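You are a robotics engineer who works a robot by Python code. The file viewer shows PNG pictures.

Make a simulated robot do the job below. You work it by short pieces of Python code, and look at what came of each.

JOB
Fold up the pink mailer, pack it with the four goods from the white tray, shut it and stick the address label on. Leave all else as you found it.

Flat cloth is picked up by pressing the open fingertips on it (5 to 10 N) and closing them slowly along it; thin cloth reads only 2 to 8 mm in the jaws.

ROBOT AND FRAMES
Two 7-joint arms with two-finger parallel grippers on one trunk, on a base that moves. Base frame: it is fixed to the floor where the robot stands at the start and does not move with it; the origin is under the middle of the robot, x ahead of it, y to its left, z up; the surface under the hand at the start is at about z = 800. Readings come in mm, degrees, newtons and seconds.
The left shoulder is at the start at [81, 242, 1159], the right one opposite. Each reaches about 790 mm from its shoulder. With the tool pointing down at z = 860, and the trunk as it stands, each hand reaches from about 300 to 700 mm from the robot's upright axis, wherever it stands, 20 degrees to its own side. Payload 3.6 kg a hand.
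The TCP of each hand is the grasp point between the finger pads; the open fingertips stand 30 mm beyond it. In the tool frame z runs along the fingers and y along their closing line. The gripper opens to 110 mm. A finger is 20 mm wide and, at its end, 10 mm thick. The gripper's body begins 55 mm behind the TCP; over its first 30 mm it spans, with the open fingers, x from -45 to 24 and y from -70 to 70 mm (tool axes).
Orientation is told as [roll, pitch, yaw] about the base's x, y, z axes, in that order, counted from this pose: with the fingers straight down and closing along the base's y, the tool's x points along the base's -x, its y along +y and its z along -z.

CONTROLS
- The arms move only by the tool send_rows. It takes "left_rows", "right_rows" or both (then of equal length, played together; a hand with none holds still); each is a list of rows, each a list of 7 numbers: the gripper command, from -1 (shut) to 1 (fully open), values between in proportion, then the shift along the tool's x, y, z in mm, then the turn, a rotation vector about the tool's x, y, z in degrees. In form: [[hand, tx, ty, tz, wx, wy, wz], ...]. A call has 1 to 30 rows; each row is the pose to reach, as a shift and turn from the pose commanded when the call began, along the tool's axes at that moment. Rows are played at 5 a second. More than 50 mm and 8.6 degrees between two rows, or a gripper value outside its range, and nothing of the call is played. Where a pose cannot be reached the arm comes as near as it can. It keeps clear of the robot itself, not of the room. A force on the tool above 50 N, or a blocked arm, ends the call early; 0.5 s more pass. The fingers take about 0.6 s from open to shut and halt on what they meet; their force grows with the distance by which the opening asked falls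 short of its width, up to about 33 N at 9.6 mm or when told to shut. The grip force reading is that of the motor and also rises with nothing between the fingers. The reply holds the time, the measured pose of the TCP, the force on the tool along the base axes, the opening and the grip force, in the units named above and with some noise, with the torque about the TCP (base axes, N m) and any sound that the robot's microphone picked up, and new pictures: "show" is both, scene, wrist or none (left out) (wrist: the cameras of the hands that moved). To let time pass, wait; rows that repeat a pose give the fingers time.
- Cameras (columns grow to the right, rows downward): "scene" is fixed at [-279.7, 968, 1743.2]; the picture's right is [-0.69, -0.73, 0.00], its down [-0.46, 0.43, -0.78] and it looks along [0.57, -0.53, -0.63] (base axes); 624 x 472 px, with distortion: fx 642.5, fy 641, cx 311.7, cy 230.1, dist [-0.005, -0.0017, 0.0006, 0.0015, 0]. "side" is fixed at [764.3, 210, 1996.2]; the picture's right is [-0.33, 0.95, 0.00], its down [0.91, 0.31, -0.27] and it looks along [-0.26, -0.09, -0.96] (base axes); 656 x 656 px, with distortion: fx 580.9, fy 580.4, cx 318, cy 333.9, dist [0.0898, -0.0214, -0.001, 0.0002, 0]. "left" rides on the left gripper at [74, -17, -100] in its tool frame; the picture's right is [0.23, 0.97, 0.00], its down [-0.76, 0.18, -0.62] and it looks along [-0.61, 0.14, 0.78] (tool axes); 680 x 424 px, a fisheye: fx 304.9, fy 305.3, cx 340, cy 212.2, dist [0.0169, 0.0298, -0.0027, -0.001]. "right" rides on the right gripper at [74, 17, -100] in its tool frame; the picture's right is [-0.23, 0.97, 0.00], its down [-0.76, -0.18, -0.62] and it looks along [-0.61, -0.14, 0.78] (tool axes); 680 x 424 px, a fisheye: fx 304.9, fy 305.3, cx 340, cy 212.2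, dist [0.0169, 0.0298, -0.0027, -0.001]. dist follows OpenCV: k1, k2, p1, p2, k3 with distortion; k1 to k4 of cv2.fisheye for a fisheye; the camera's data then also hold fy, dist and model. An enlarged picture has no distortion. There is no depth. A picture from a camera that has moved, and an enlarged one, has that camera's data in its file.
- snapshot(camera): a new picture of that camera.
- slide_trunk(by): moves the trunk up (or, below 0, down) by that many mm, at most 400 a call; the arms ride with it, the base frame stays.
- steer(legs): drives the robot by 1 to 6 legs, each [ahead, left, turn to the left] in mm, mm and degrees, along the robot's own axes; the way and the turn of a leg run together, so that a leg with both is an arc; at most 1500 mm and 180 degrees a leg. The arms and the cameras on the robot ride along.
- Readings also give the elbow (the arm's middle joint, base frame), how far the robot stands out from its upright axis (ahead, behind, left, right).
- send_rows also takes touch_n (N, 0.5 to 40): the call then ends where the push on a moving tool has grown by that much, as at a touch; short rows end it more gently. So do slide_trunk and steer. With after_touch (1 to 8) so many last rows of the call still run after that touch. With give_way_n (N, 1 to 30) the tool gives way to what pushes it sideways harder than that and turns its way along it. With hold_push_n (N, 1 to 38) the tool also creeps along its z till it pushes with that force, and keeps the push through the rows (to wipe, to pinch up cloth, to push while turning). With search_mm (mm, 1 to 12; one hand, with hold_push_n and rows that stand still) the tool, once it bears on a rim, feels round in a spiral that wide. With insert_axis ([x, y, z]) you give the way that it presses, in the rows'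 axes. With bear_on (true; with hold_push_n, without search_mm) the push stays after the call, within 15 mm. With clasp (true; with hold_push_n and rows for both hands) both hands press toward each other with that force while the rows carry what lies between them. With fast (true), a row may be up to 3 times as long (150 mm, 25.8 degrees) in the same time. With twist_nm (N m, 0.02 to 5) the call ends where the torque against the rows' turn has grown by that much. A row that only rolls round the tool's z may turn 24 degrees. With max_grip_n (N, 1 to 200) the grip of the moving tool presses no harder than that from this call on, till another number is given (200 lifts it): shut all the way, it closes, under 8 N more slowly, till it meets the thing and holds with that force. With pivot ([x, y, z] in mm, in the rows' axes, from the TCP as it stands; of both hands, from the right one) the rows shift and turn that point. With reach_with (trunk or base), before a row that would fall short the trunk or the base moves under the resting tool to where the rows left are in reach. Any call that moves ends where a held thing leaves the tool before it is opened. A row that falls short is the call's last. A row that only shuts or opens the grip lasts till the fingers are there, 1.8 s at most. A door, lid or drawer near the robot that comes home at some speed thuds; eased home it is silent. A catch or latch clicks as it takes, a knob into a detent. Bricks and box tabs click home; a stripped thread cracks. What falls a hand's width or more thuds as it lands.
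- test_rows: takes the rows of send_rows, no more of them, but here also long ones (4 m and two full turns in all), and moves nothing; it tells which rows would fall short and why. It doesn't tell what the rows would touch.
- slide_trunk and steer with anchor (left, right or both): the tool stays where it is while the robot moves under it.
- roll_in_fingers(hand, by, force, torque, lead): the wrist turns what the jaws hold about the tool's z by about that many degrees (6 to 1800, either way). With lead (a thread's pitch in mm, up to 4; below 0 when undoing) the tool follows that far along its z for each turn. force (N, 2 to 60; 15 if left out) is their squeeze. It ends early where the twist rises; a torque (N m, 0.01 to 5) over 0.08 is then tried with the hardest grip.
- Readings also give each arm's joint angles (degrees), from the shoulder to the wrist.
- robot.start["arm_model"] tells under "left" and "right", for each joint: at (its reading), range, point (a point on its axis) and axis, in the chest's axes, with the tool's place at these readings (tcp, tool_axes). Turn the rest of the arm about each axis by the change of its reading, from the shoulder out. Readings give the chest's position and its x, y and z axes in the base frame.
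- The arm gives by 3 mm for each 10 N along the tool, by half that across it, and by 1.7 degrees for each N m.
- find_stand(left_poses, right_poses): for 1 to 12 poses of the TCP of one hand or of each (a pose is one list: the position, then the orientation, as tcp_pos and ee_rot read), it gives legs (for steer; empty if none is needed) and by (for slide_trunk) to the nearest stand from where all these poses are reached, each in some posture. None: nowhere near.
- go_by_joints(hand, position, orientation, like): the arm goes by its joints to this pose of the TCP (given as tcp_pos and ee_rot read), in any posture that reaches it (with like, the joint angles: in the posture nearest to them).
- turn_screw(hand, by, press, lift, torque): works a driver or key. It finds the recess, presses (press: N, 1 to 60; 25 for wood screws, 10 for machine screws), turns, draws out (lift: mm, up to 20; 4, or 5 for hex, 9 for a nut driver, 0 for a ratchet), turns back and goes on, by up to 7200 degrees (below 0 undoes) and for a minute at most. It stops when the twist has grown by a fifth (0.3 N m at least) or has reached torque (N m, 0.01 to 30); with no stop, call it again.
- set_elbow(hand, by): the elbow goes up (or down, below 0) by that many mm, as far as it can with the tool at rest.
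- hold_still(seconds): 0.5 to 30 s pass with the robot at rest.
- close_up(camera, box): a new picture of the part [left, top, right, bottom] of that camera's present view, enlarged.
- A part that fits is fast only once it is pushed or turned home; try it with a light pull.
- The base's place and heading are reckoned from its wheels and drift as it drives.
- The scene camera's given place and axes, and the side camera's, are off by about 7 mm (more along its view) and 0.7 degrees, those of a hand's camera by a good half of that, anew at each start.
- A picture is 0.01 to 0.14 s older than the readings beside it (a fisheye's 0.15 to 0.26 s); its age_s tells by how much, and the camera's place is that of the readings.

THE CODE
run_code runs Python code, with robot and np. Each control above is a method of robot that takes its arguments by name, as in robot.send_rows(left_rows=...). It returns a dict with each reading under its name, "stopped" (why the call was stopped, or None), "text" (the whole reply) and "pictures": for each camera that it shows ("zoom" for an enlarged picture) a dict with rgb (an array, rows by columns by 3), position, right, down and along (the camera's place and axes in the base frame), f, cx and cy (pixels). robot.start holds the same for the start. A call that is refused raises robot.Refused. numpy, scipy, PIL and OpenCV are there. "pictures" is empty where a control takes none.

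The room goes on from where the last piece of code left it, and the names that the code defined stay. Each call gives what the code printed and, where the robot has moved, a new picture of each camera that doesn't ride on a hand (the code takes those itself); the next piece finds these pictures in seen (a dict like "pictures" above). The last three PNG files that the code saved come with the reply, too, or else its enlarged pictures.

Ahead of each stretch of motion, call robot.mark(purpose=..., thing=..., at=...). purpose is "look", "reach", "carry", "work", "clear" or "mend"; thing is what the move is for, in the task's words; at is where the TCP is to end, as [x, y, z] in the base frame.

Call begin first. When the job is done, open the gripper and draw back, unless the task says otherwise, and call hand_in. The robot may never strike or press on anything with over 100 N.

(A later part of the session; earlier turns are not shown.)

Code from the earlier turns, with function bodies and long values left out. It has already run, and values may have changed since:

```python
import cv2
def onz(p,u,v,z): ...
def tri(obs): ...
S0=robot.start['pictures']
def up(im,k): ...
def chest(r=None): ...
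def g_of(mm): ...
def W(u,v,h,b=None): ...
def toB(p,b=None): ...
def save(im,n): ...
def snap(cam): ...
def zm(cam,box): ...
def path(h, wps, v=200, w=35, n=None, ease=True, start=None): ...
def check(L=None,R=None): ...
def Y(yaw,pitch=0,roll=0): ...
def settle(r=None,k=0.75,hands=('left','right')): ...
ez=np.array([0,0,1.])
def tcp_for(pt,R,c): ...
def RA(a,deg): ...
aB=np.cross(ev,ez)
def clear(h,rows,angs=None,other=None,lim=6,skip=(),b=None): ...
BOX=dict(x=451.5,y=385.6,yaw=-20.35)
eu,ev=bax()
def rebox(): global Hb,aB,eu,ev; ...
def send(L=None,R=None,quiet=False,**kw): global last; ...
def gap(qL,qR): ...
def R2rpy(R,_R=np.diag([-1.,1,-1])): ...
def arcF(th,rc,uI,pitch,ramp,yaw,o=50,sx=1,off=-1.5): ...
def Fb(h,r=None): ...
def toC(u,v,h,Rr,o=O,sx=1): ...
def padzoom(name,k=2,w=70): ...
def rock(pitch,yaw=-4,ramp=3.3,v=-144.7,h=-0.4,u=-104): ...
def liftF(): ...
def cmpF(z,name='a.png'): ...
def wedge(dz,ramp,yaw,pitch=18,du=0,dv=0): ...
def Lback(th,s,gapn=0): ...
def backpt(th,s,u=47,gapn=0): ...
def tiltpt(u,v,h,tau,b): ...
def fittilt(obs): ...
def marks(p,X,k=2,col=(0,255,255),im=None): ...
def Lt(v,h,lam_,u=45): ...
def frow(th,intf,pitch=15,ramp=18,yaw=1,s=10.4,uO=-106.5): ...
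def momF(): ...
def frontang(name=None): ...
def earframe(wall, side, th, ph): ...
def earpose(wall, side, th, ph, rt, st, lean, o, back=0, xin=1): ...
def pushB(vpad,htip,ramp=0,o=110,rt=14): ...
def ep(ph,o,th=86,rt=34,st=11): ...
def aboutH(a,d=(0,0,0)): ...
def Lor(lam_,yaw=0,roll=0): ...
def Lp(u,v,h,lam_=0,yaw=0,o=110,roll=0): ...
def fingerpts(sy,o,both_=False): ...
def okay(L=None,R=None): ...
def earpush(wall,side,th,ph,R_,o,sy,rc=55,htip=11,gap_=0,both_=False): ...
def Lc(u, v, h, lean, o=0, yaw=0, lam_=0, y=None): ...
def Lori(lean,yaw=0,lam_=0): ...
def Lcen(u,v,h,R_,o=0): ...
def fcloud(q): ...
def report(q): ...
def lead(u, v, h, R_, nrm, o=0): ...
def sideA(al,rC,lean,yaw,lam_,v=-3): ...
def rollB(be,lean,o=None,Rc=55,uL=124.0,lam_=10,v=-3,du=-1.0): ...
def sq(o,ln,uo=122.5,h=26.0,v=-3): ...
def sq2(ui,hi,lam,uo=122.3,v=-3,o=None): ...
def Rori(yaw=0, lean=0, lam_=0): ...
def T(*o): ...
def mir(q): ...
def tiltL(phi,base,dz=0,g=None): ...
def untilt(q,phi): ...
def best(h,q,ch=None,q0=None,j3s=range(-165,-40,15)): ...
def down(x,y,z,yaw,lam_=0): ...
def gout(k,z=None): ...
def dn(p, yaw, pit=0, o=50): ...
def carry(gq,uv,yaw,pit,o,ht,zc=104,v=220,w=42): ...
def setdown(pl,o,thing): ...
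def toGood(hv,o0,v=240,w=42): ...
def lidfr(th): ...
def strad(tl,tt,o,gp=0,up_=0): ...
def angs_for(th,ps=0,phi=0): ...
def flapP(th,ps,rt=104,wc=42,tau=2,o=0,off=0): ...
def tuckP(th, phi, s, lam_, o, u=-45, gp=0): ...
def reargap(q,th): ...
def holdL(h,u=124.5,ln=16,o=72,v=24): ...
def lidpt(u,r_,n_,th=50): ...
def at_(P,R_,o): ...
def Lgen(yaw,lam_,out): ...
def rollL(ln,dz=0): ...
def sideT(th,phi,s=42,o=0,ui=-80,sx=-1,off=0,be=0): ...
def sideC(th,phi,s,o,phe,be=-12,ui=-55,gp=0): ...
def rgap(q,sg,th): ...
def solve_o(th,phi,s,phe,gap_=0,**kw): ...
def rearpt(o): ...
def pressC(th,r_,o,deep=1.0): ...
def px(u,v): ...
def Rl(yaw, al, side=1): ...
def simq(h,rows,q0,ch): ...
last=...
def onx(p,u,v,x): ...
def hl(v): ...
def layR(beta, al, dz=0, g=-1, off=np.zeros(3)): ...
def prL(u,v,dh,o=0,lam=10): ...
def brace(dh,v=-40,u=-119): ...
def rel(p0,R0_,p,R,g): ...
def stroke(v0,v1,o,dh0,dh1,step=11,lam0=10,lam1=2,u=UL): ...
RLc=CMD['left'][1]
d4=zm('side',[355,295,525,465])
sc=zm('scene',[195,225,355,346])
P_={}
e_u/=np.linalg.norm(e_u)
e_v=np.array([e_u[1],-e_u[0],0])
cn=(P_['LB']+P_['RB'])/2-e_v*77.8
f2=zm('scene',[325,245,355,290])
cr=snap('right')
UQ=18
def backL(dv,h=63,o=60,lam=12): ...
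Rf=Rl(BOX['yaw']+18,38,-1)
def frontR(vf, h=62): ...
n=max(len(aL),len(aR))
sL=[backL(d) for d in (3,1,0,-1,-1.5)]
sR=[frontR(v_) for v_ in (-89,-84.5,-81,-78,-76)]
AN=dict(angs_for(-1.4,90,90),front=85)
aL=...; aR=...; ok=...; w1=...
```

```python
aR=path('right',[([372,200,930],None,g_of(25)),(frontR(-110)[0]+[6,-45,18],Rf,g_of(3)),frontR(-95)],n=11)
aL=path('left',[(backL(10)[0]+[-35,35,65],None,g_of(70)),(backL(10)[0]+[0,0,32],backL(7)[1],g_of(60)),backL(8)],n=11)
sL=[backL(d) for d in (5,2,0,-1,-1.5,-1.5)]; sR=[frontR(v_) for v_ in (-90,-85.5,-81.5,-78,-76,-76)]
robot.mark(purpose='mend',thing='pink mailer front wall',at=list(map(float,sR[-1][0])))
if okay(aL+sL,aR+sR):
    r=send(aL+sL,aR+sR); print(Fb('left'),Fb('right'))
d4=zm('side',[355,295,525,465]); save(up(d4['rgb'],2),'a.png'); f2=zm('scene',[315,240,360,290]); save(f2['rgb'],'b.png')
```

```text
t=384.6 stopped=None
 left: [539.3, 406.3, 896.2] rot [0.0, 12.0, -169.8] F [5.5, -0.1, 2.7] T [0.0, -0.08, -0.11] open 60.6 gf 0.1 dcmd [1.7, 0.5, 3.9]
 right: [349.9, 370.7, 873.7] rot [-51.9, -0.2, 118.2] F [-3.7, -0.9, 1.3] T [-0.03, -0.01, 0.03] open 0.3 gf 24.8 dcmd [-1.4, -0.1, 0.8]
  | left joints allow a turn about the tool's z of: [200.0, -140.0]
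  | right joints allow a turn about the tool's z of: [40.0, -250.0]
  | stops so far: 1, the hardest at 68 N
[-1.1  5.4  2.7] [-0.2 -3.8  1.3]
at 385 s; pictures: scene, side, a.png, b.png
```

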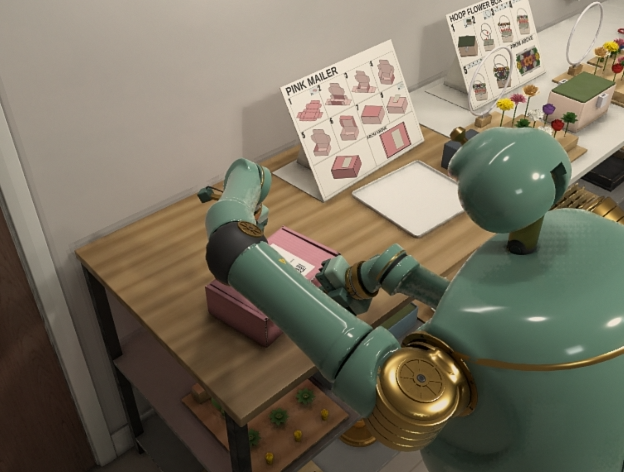

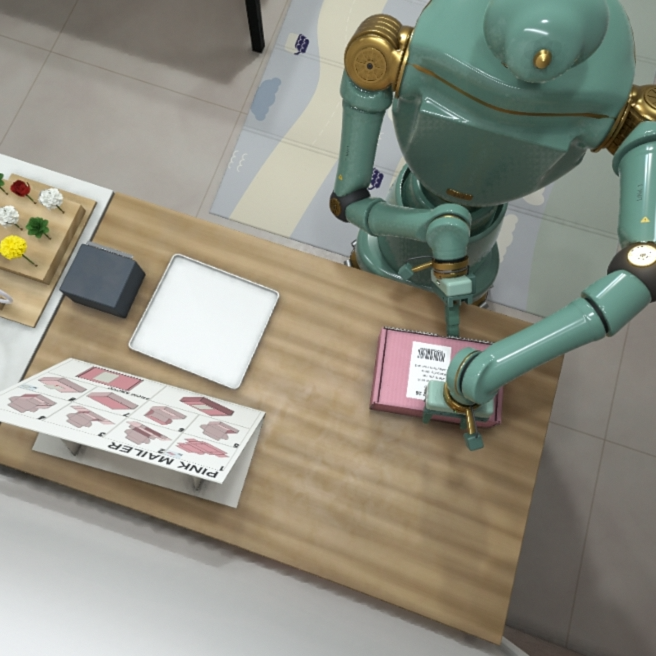

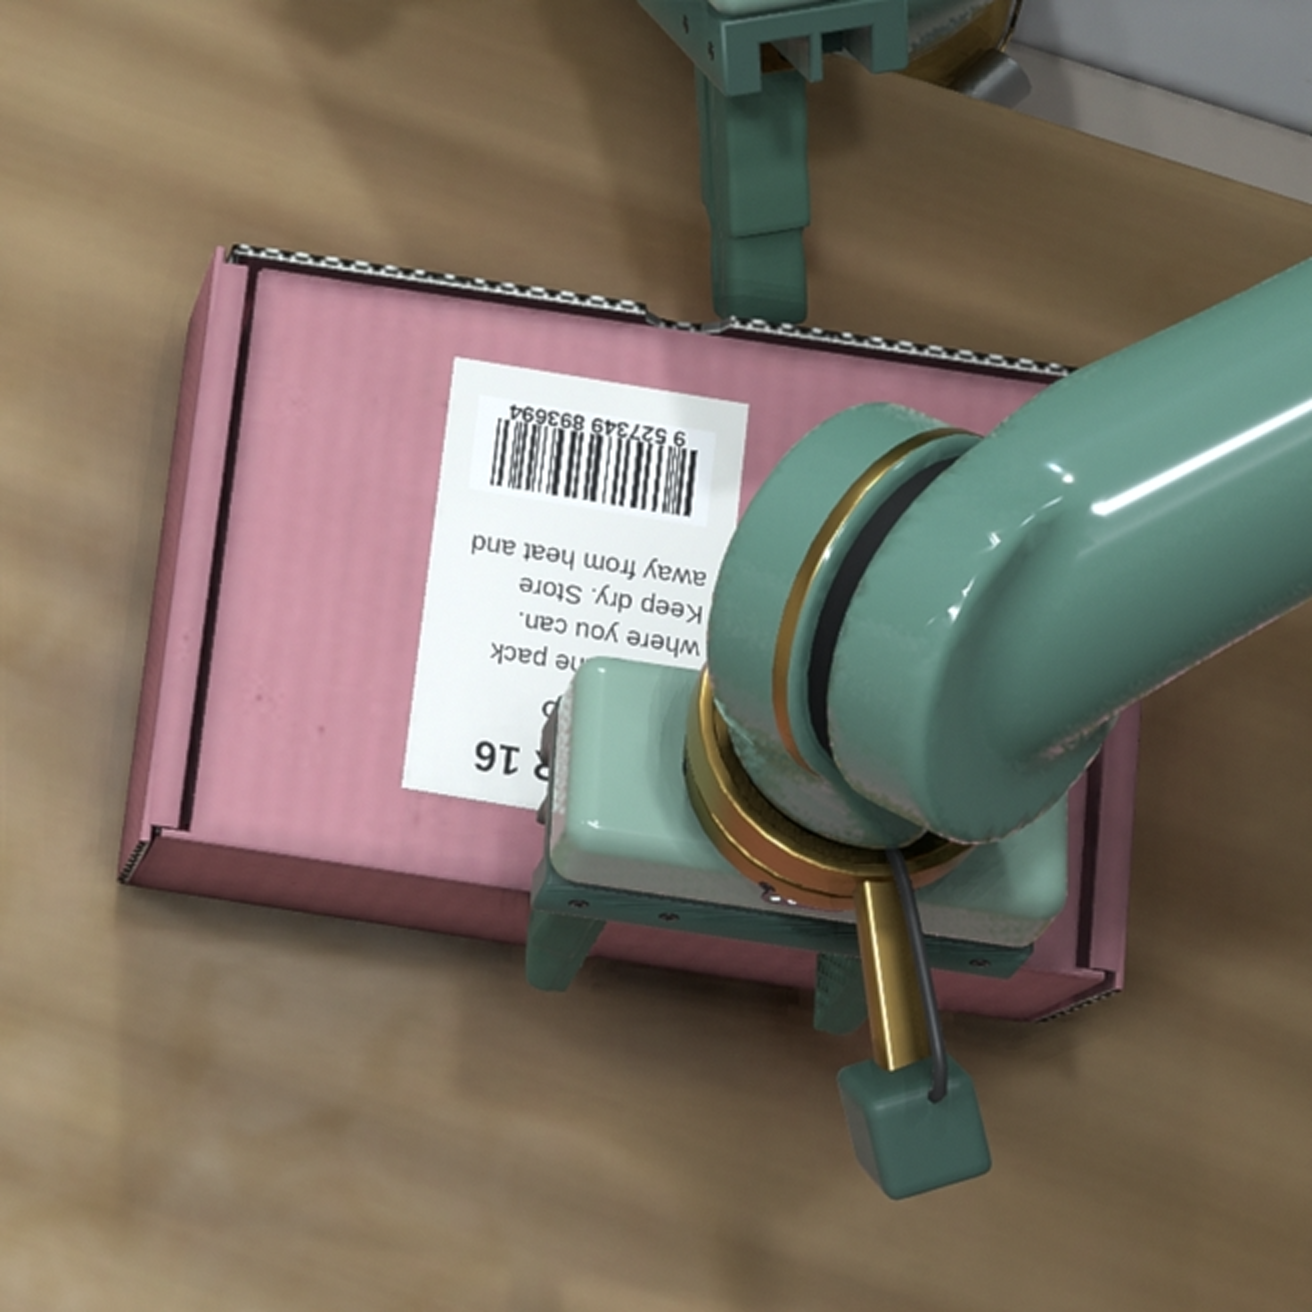

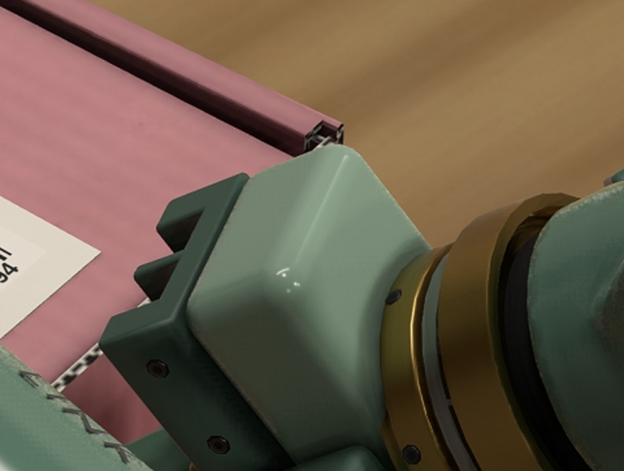

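```python
pR=[frontR(v_) for v_ in (-73.5,-71.5,-71.5)]; pL_=[backL(-1.5)]*3
eL=[backL(1.5),backL(6)]; eR=[frontR(-77),frontR(-87)]
oR=path('right',[(frontR(-110)[0]+[6,-45,18],Rf,g_of(10)),([372,200,935],None,g_of(60)),([410,100,975],Rl(20,36,-1),1.0)],start=eR[-1],n=10)
oL=path('left',[(backL(10)[0]+[0,0,34],None,g_of(62)),(backL(10)[0]+[-35,35,75],None,g_of(80)),([385,560,1030],RLc,1.0)],start=eL[-1],n=10)
clear('right',oR,angs=AN,lim=3); clear('left',oL,angs=AN,other=oR,lim=3)
robot.mark(purpose='mend',thing='pink mailer front wall',at=list(map(float,pR[-1][0])))
if okay(pL_+eL+oL,pR+eR+oR):
    r=send(pL_,pR,quiet=True); print(Fb('left'),Fb('right'))
    robot.mark(purpose='clear',thing='pink mailer',at=list(map(float,oR[-1][0])))
    r=send(eL+oL,eR+oR)
d4=zm('side',[355,295,525,465]); save(up(d4['rgb'],2),'a.png'); sc=zm('scene',[195,225,355,346]); save(up(sc['rgb'],2),'b.png')
```

```text
[-0.7  6.   1.6] [-0.2 -8.   1. ]
t=388.2 stopped=None
 left: [386.0, 558.6, 1033.2] rot [0.2, 1.4, -178.4] F [0.3, 0.6, 0.1] T [-0.02, 0.02, 0.02] open 108.8 gf 0.2 dcmd [1.0, -1.4, 3.2]
 right: [409.0, 98.8, 973.4] rot [-54.1, -0.1, 109.8] F [0.8, -0.7, 0.2] T [-0.02, 0.02, -0.01] open 109.9 gf 0.1 dcmd [-1.0, -1.2, -1.6]
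  | left joints allow a turn about the tool's z of: [180.0, -150.0]
  | right joints allow a turn about the tool's z of: [200.0, -150.0]
  | stops so far: 1, the hardest at 68 N
at 388 s; pictures: scene, side, a.png, b.png
```

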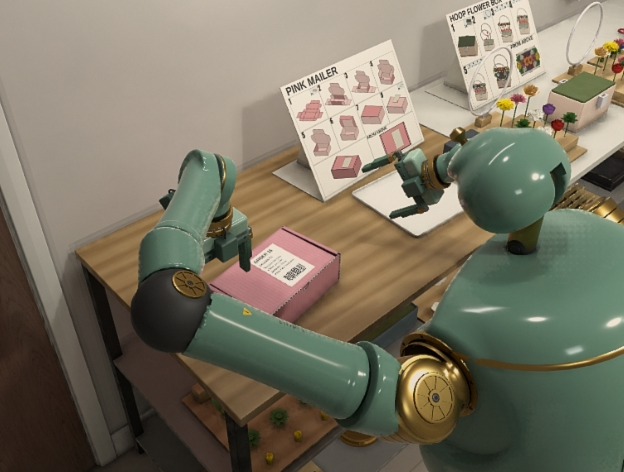

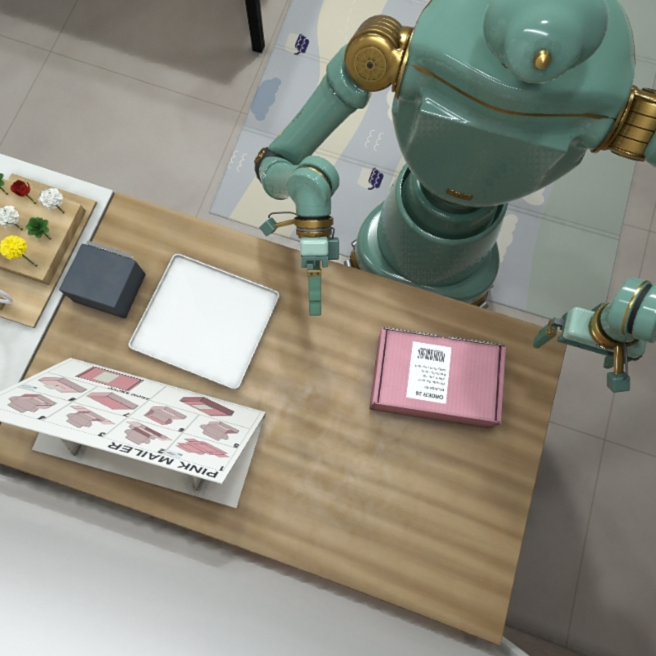

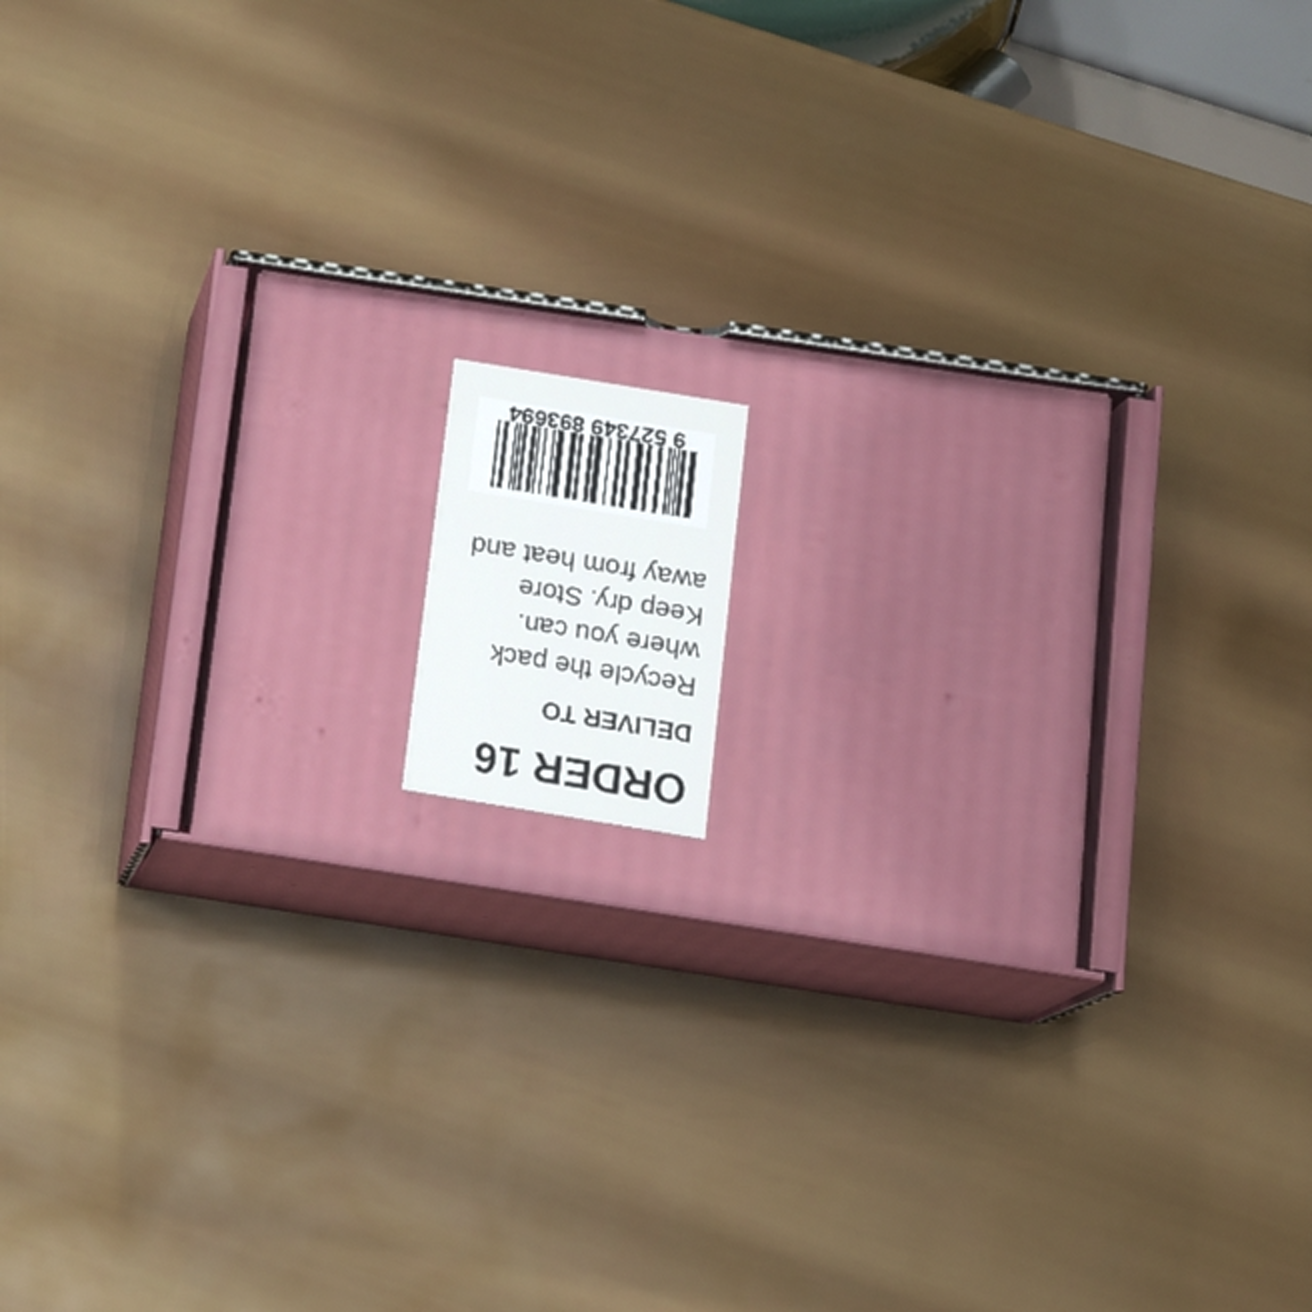

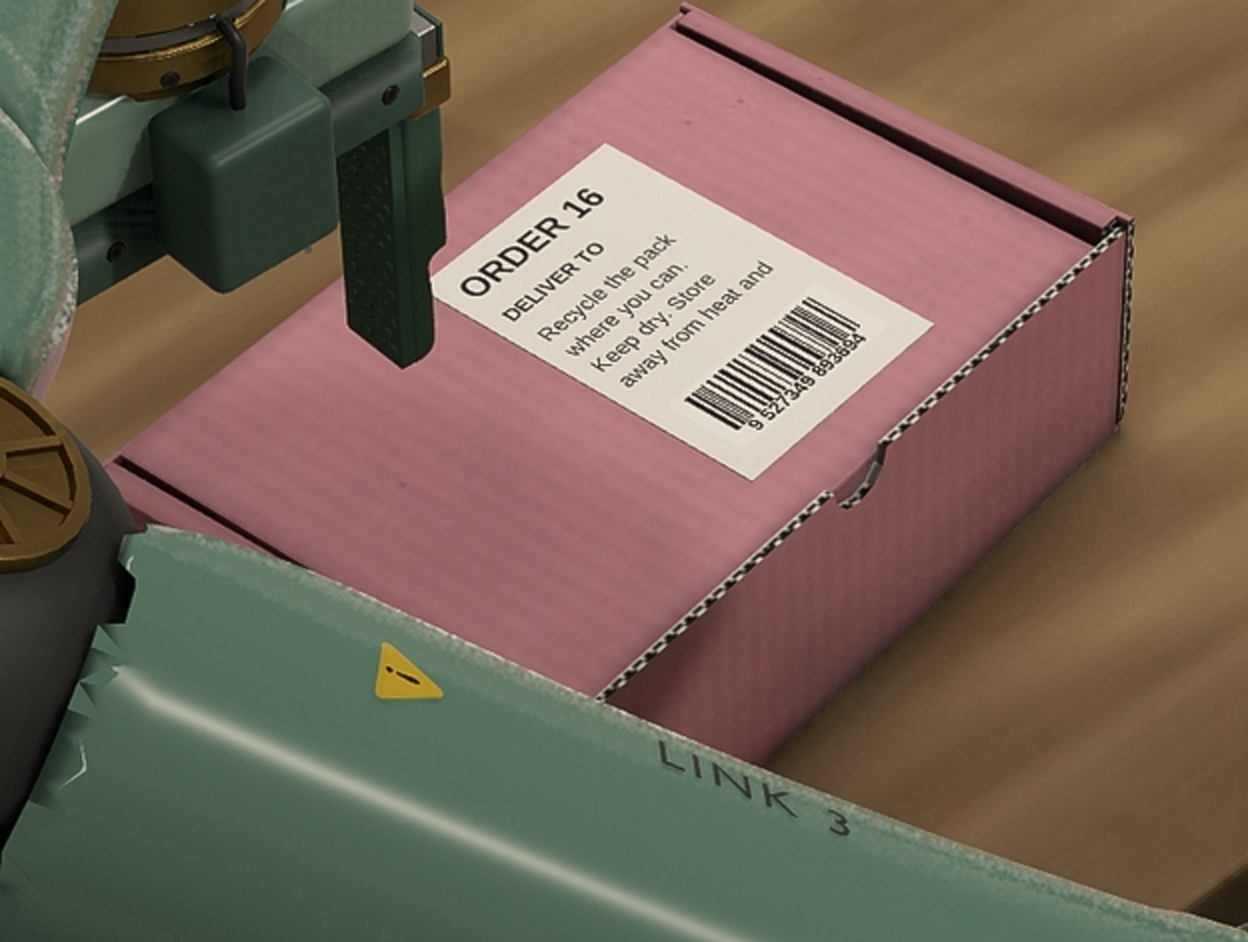

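```python
last=robot.hold_still(seconds=3)
d5=zm('side',[355,295,525,465]); df=np.abs(cv2.GaussianBlur(d5['rgb'],(0,0),1.2).astype(int)-cv2.GaussianBlur(d4['rgb'],(0,0),1.2).astype(int)).max(2); print('changed px',(df>25).sum())
s_=snap('side'); save(np.hstack([up(S0['side']['rgb'][140:520,0:300],2),up(s_['rgb'][140:520,0:300],2)]),'a.png'); save(d5['rgb'],'b.png')
```

```text
changed px 0
at 391 s; pictures: scene, side, a.png, b.png
```

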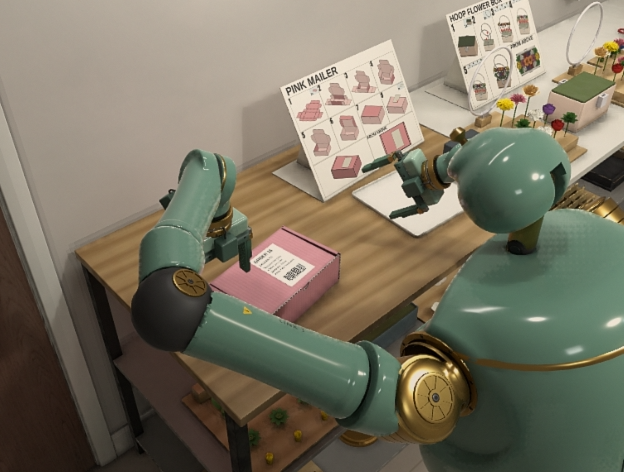

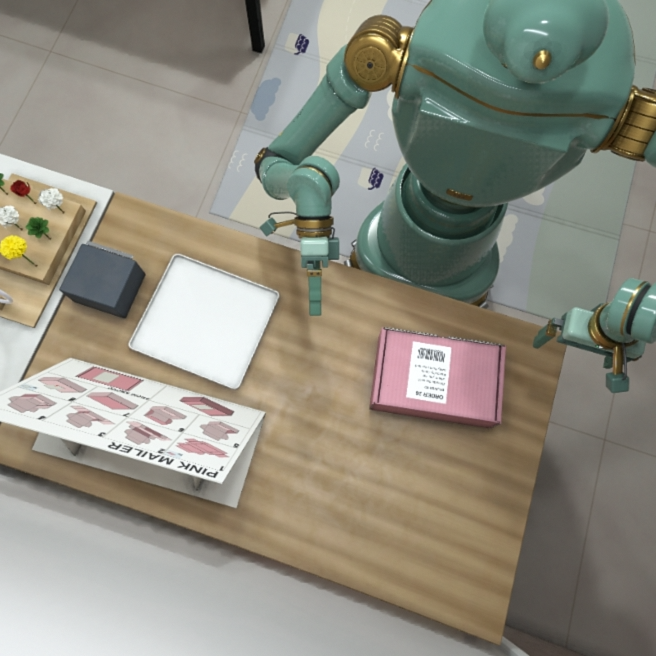

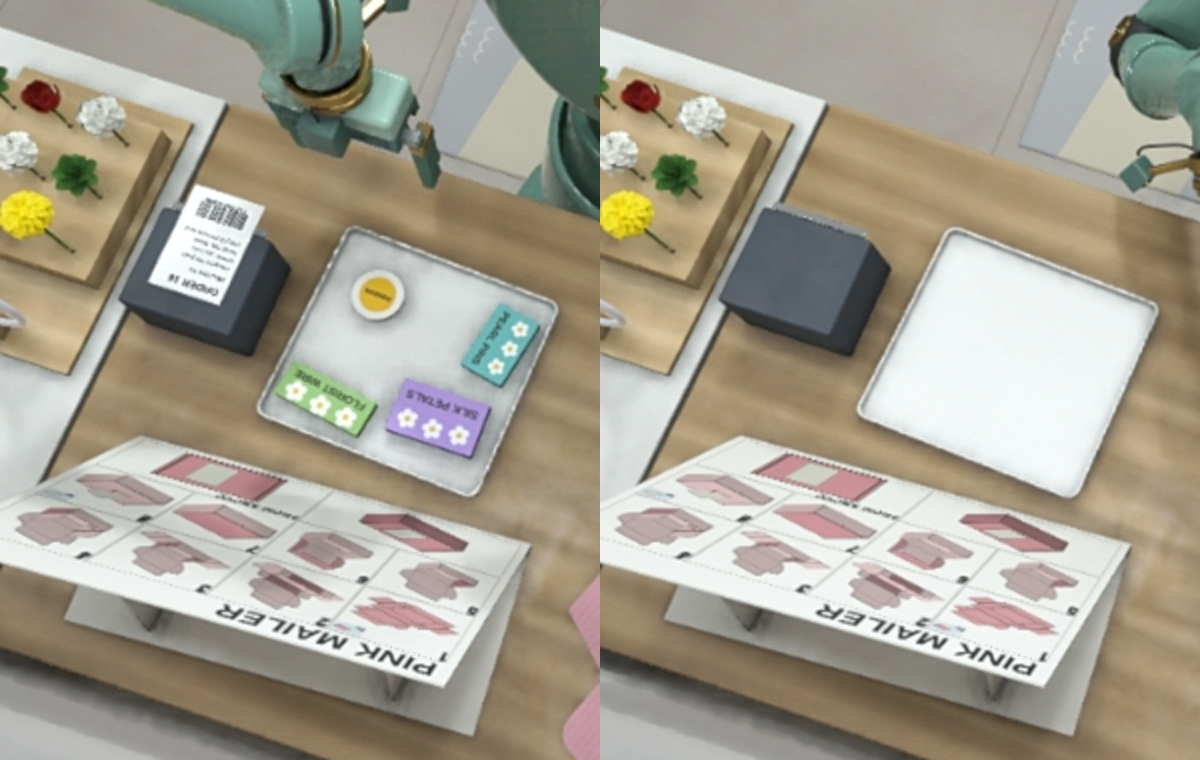

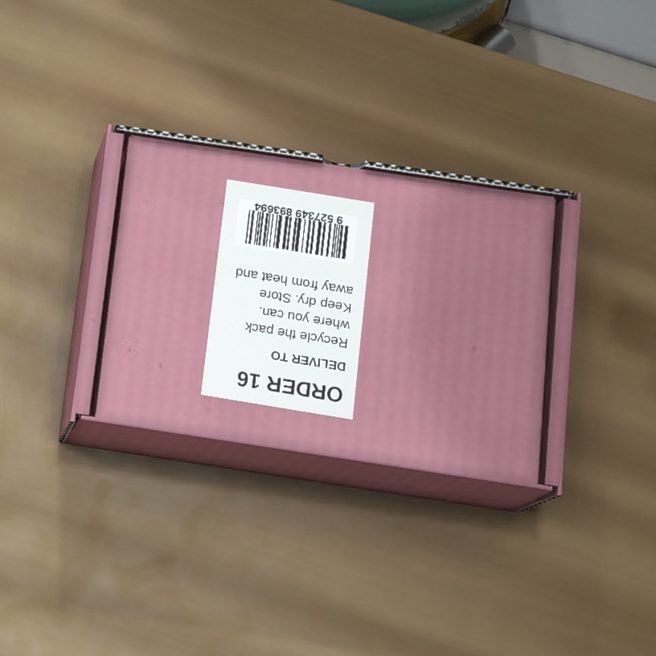

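Request:
hand_in()

```text
Handed in.
```

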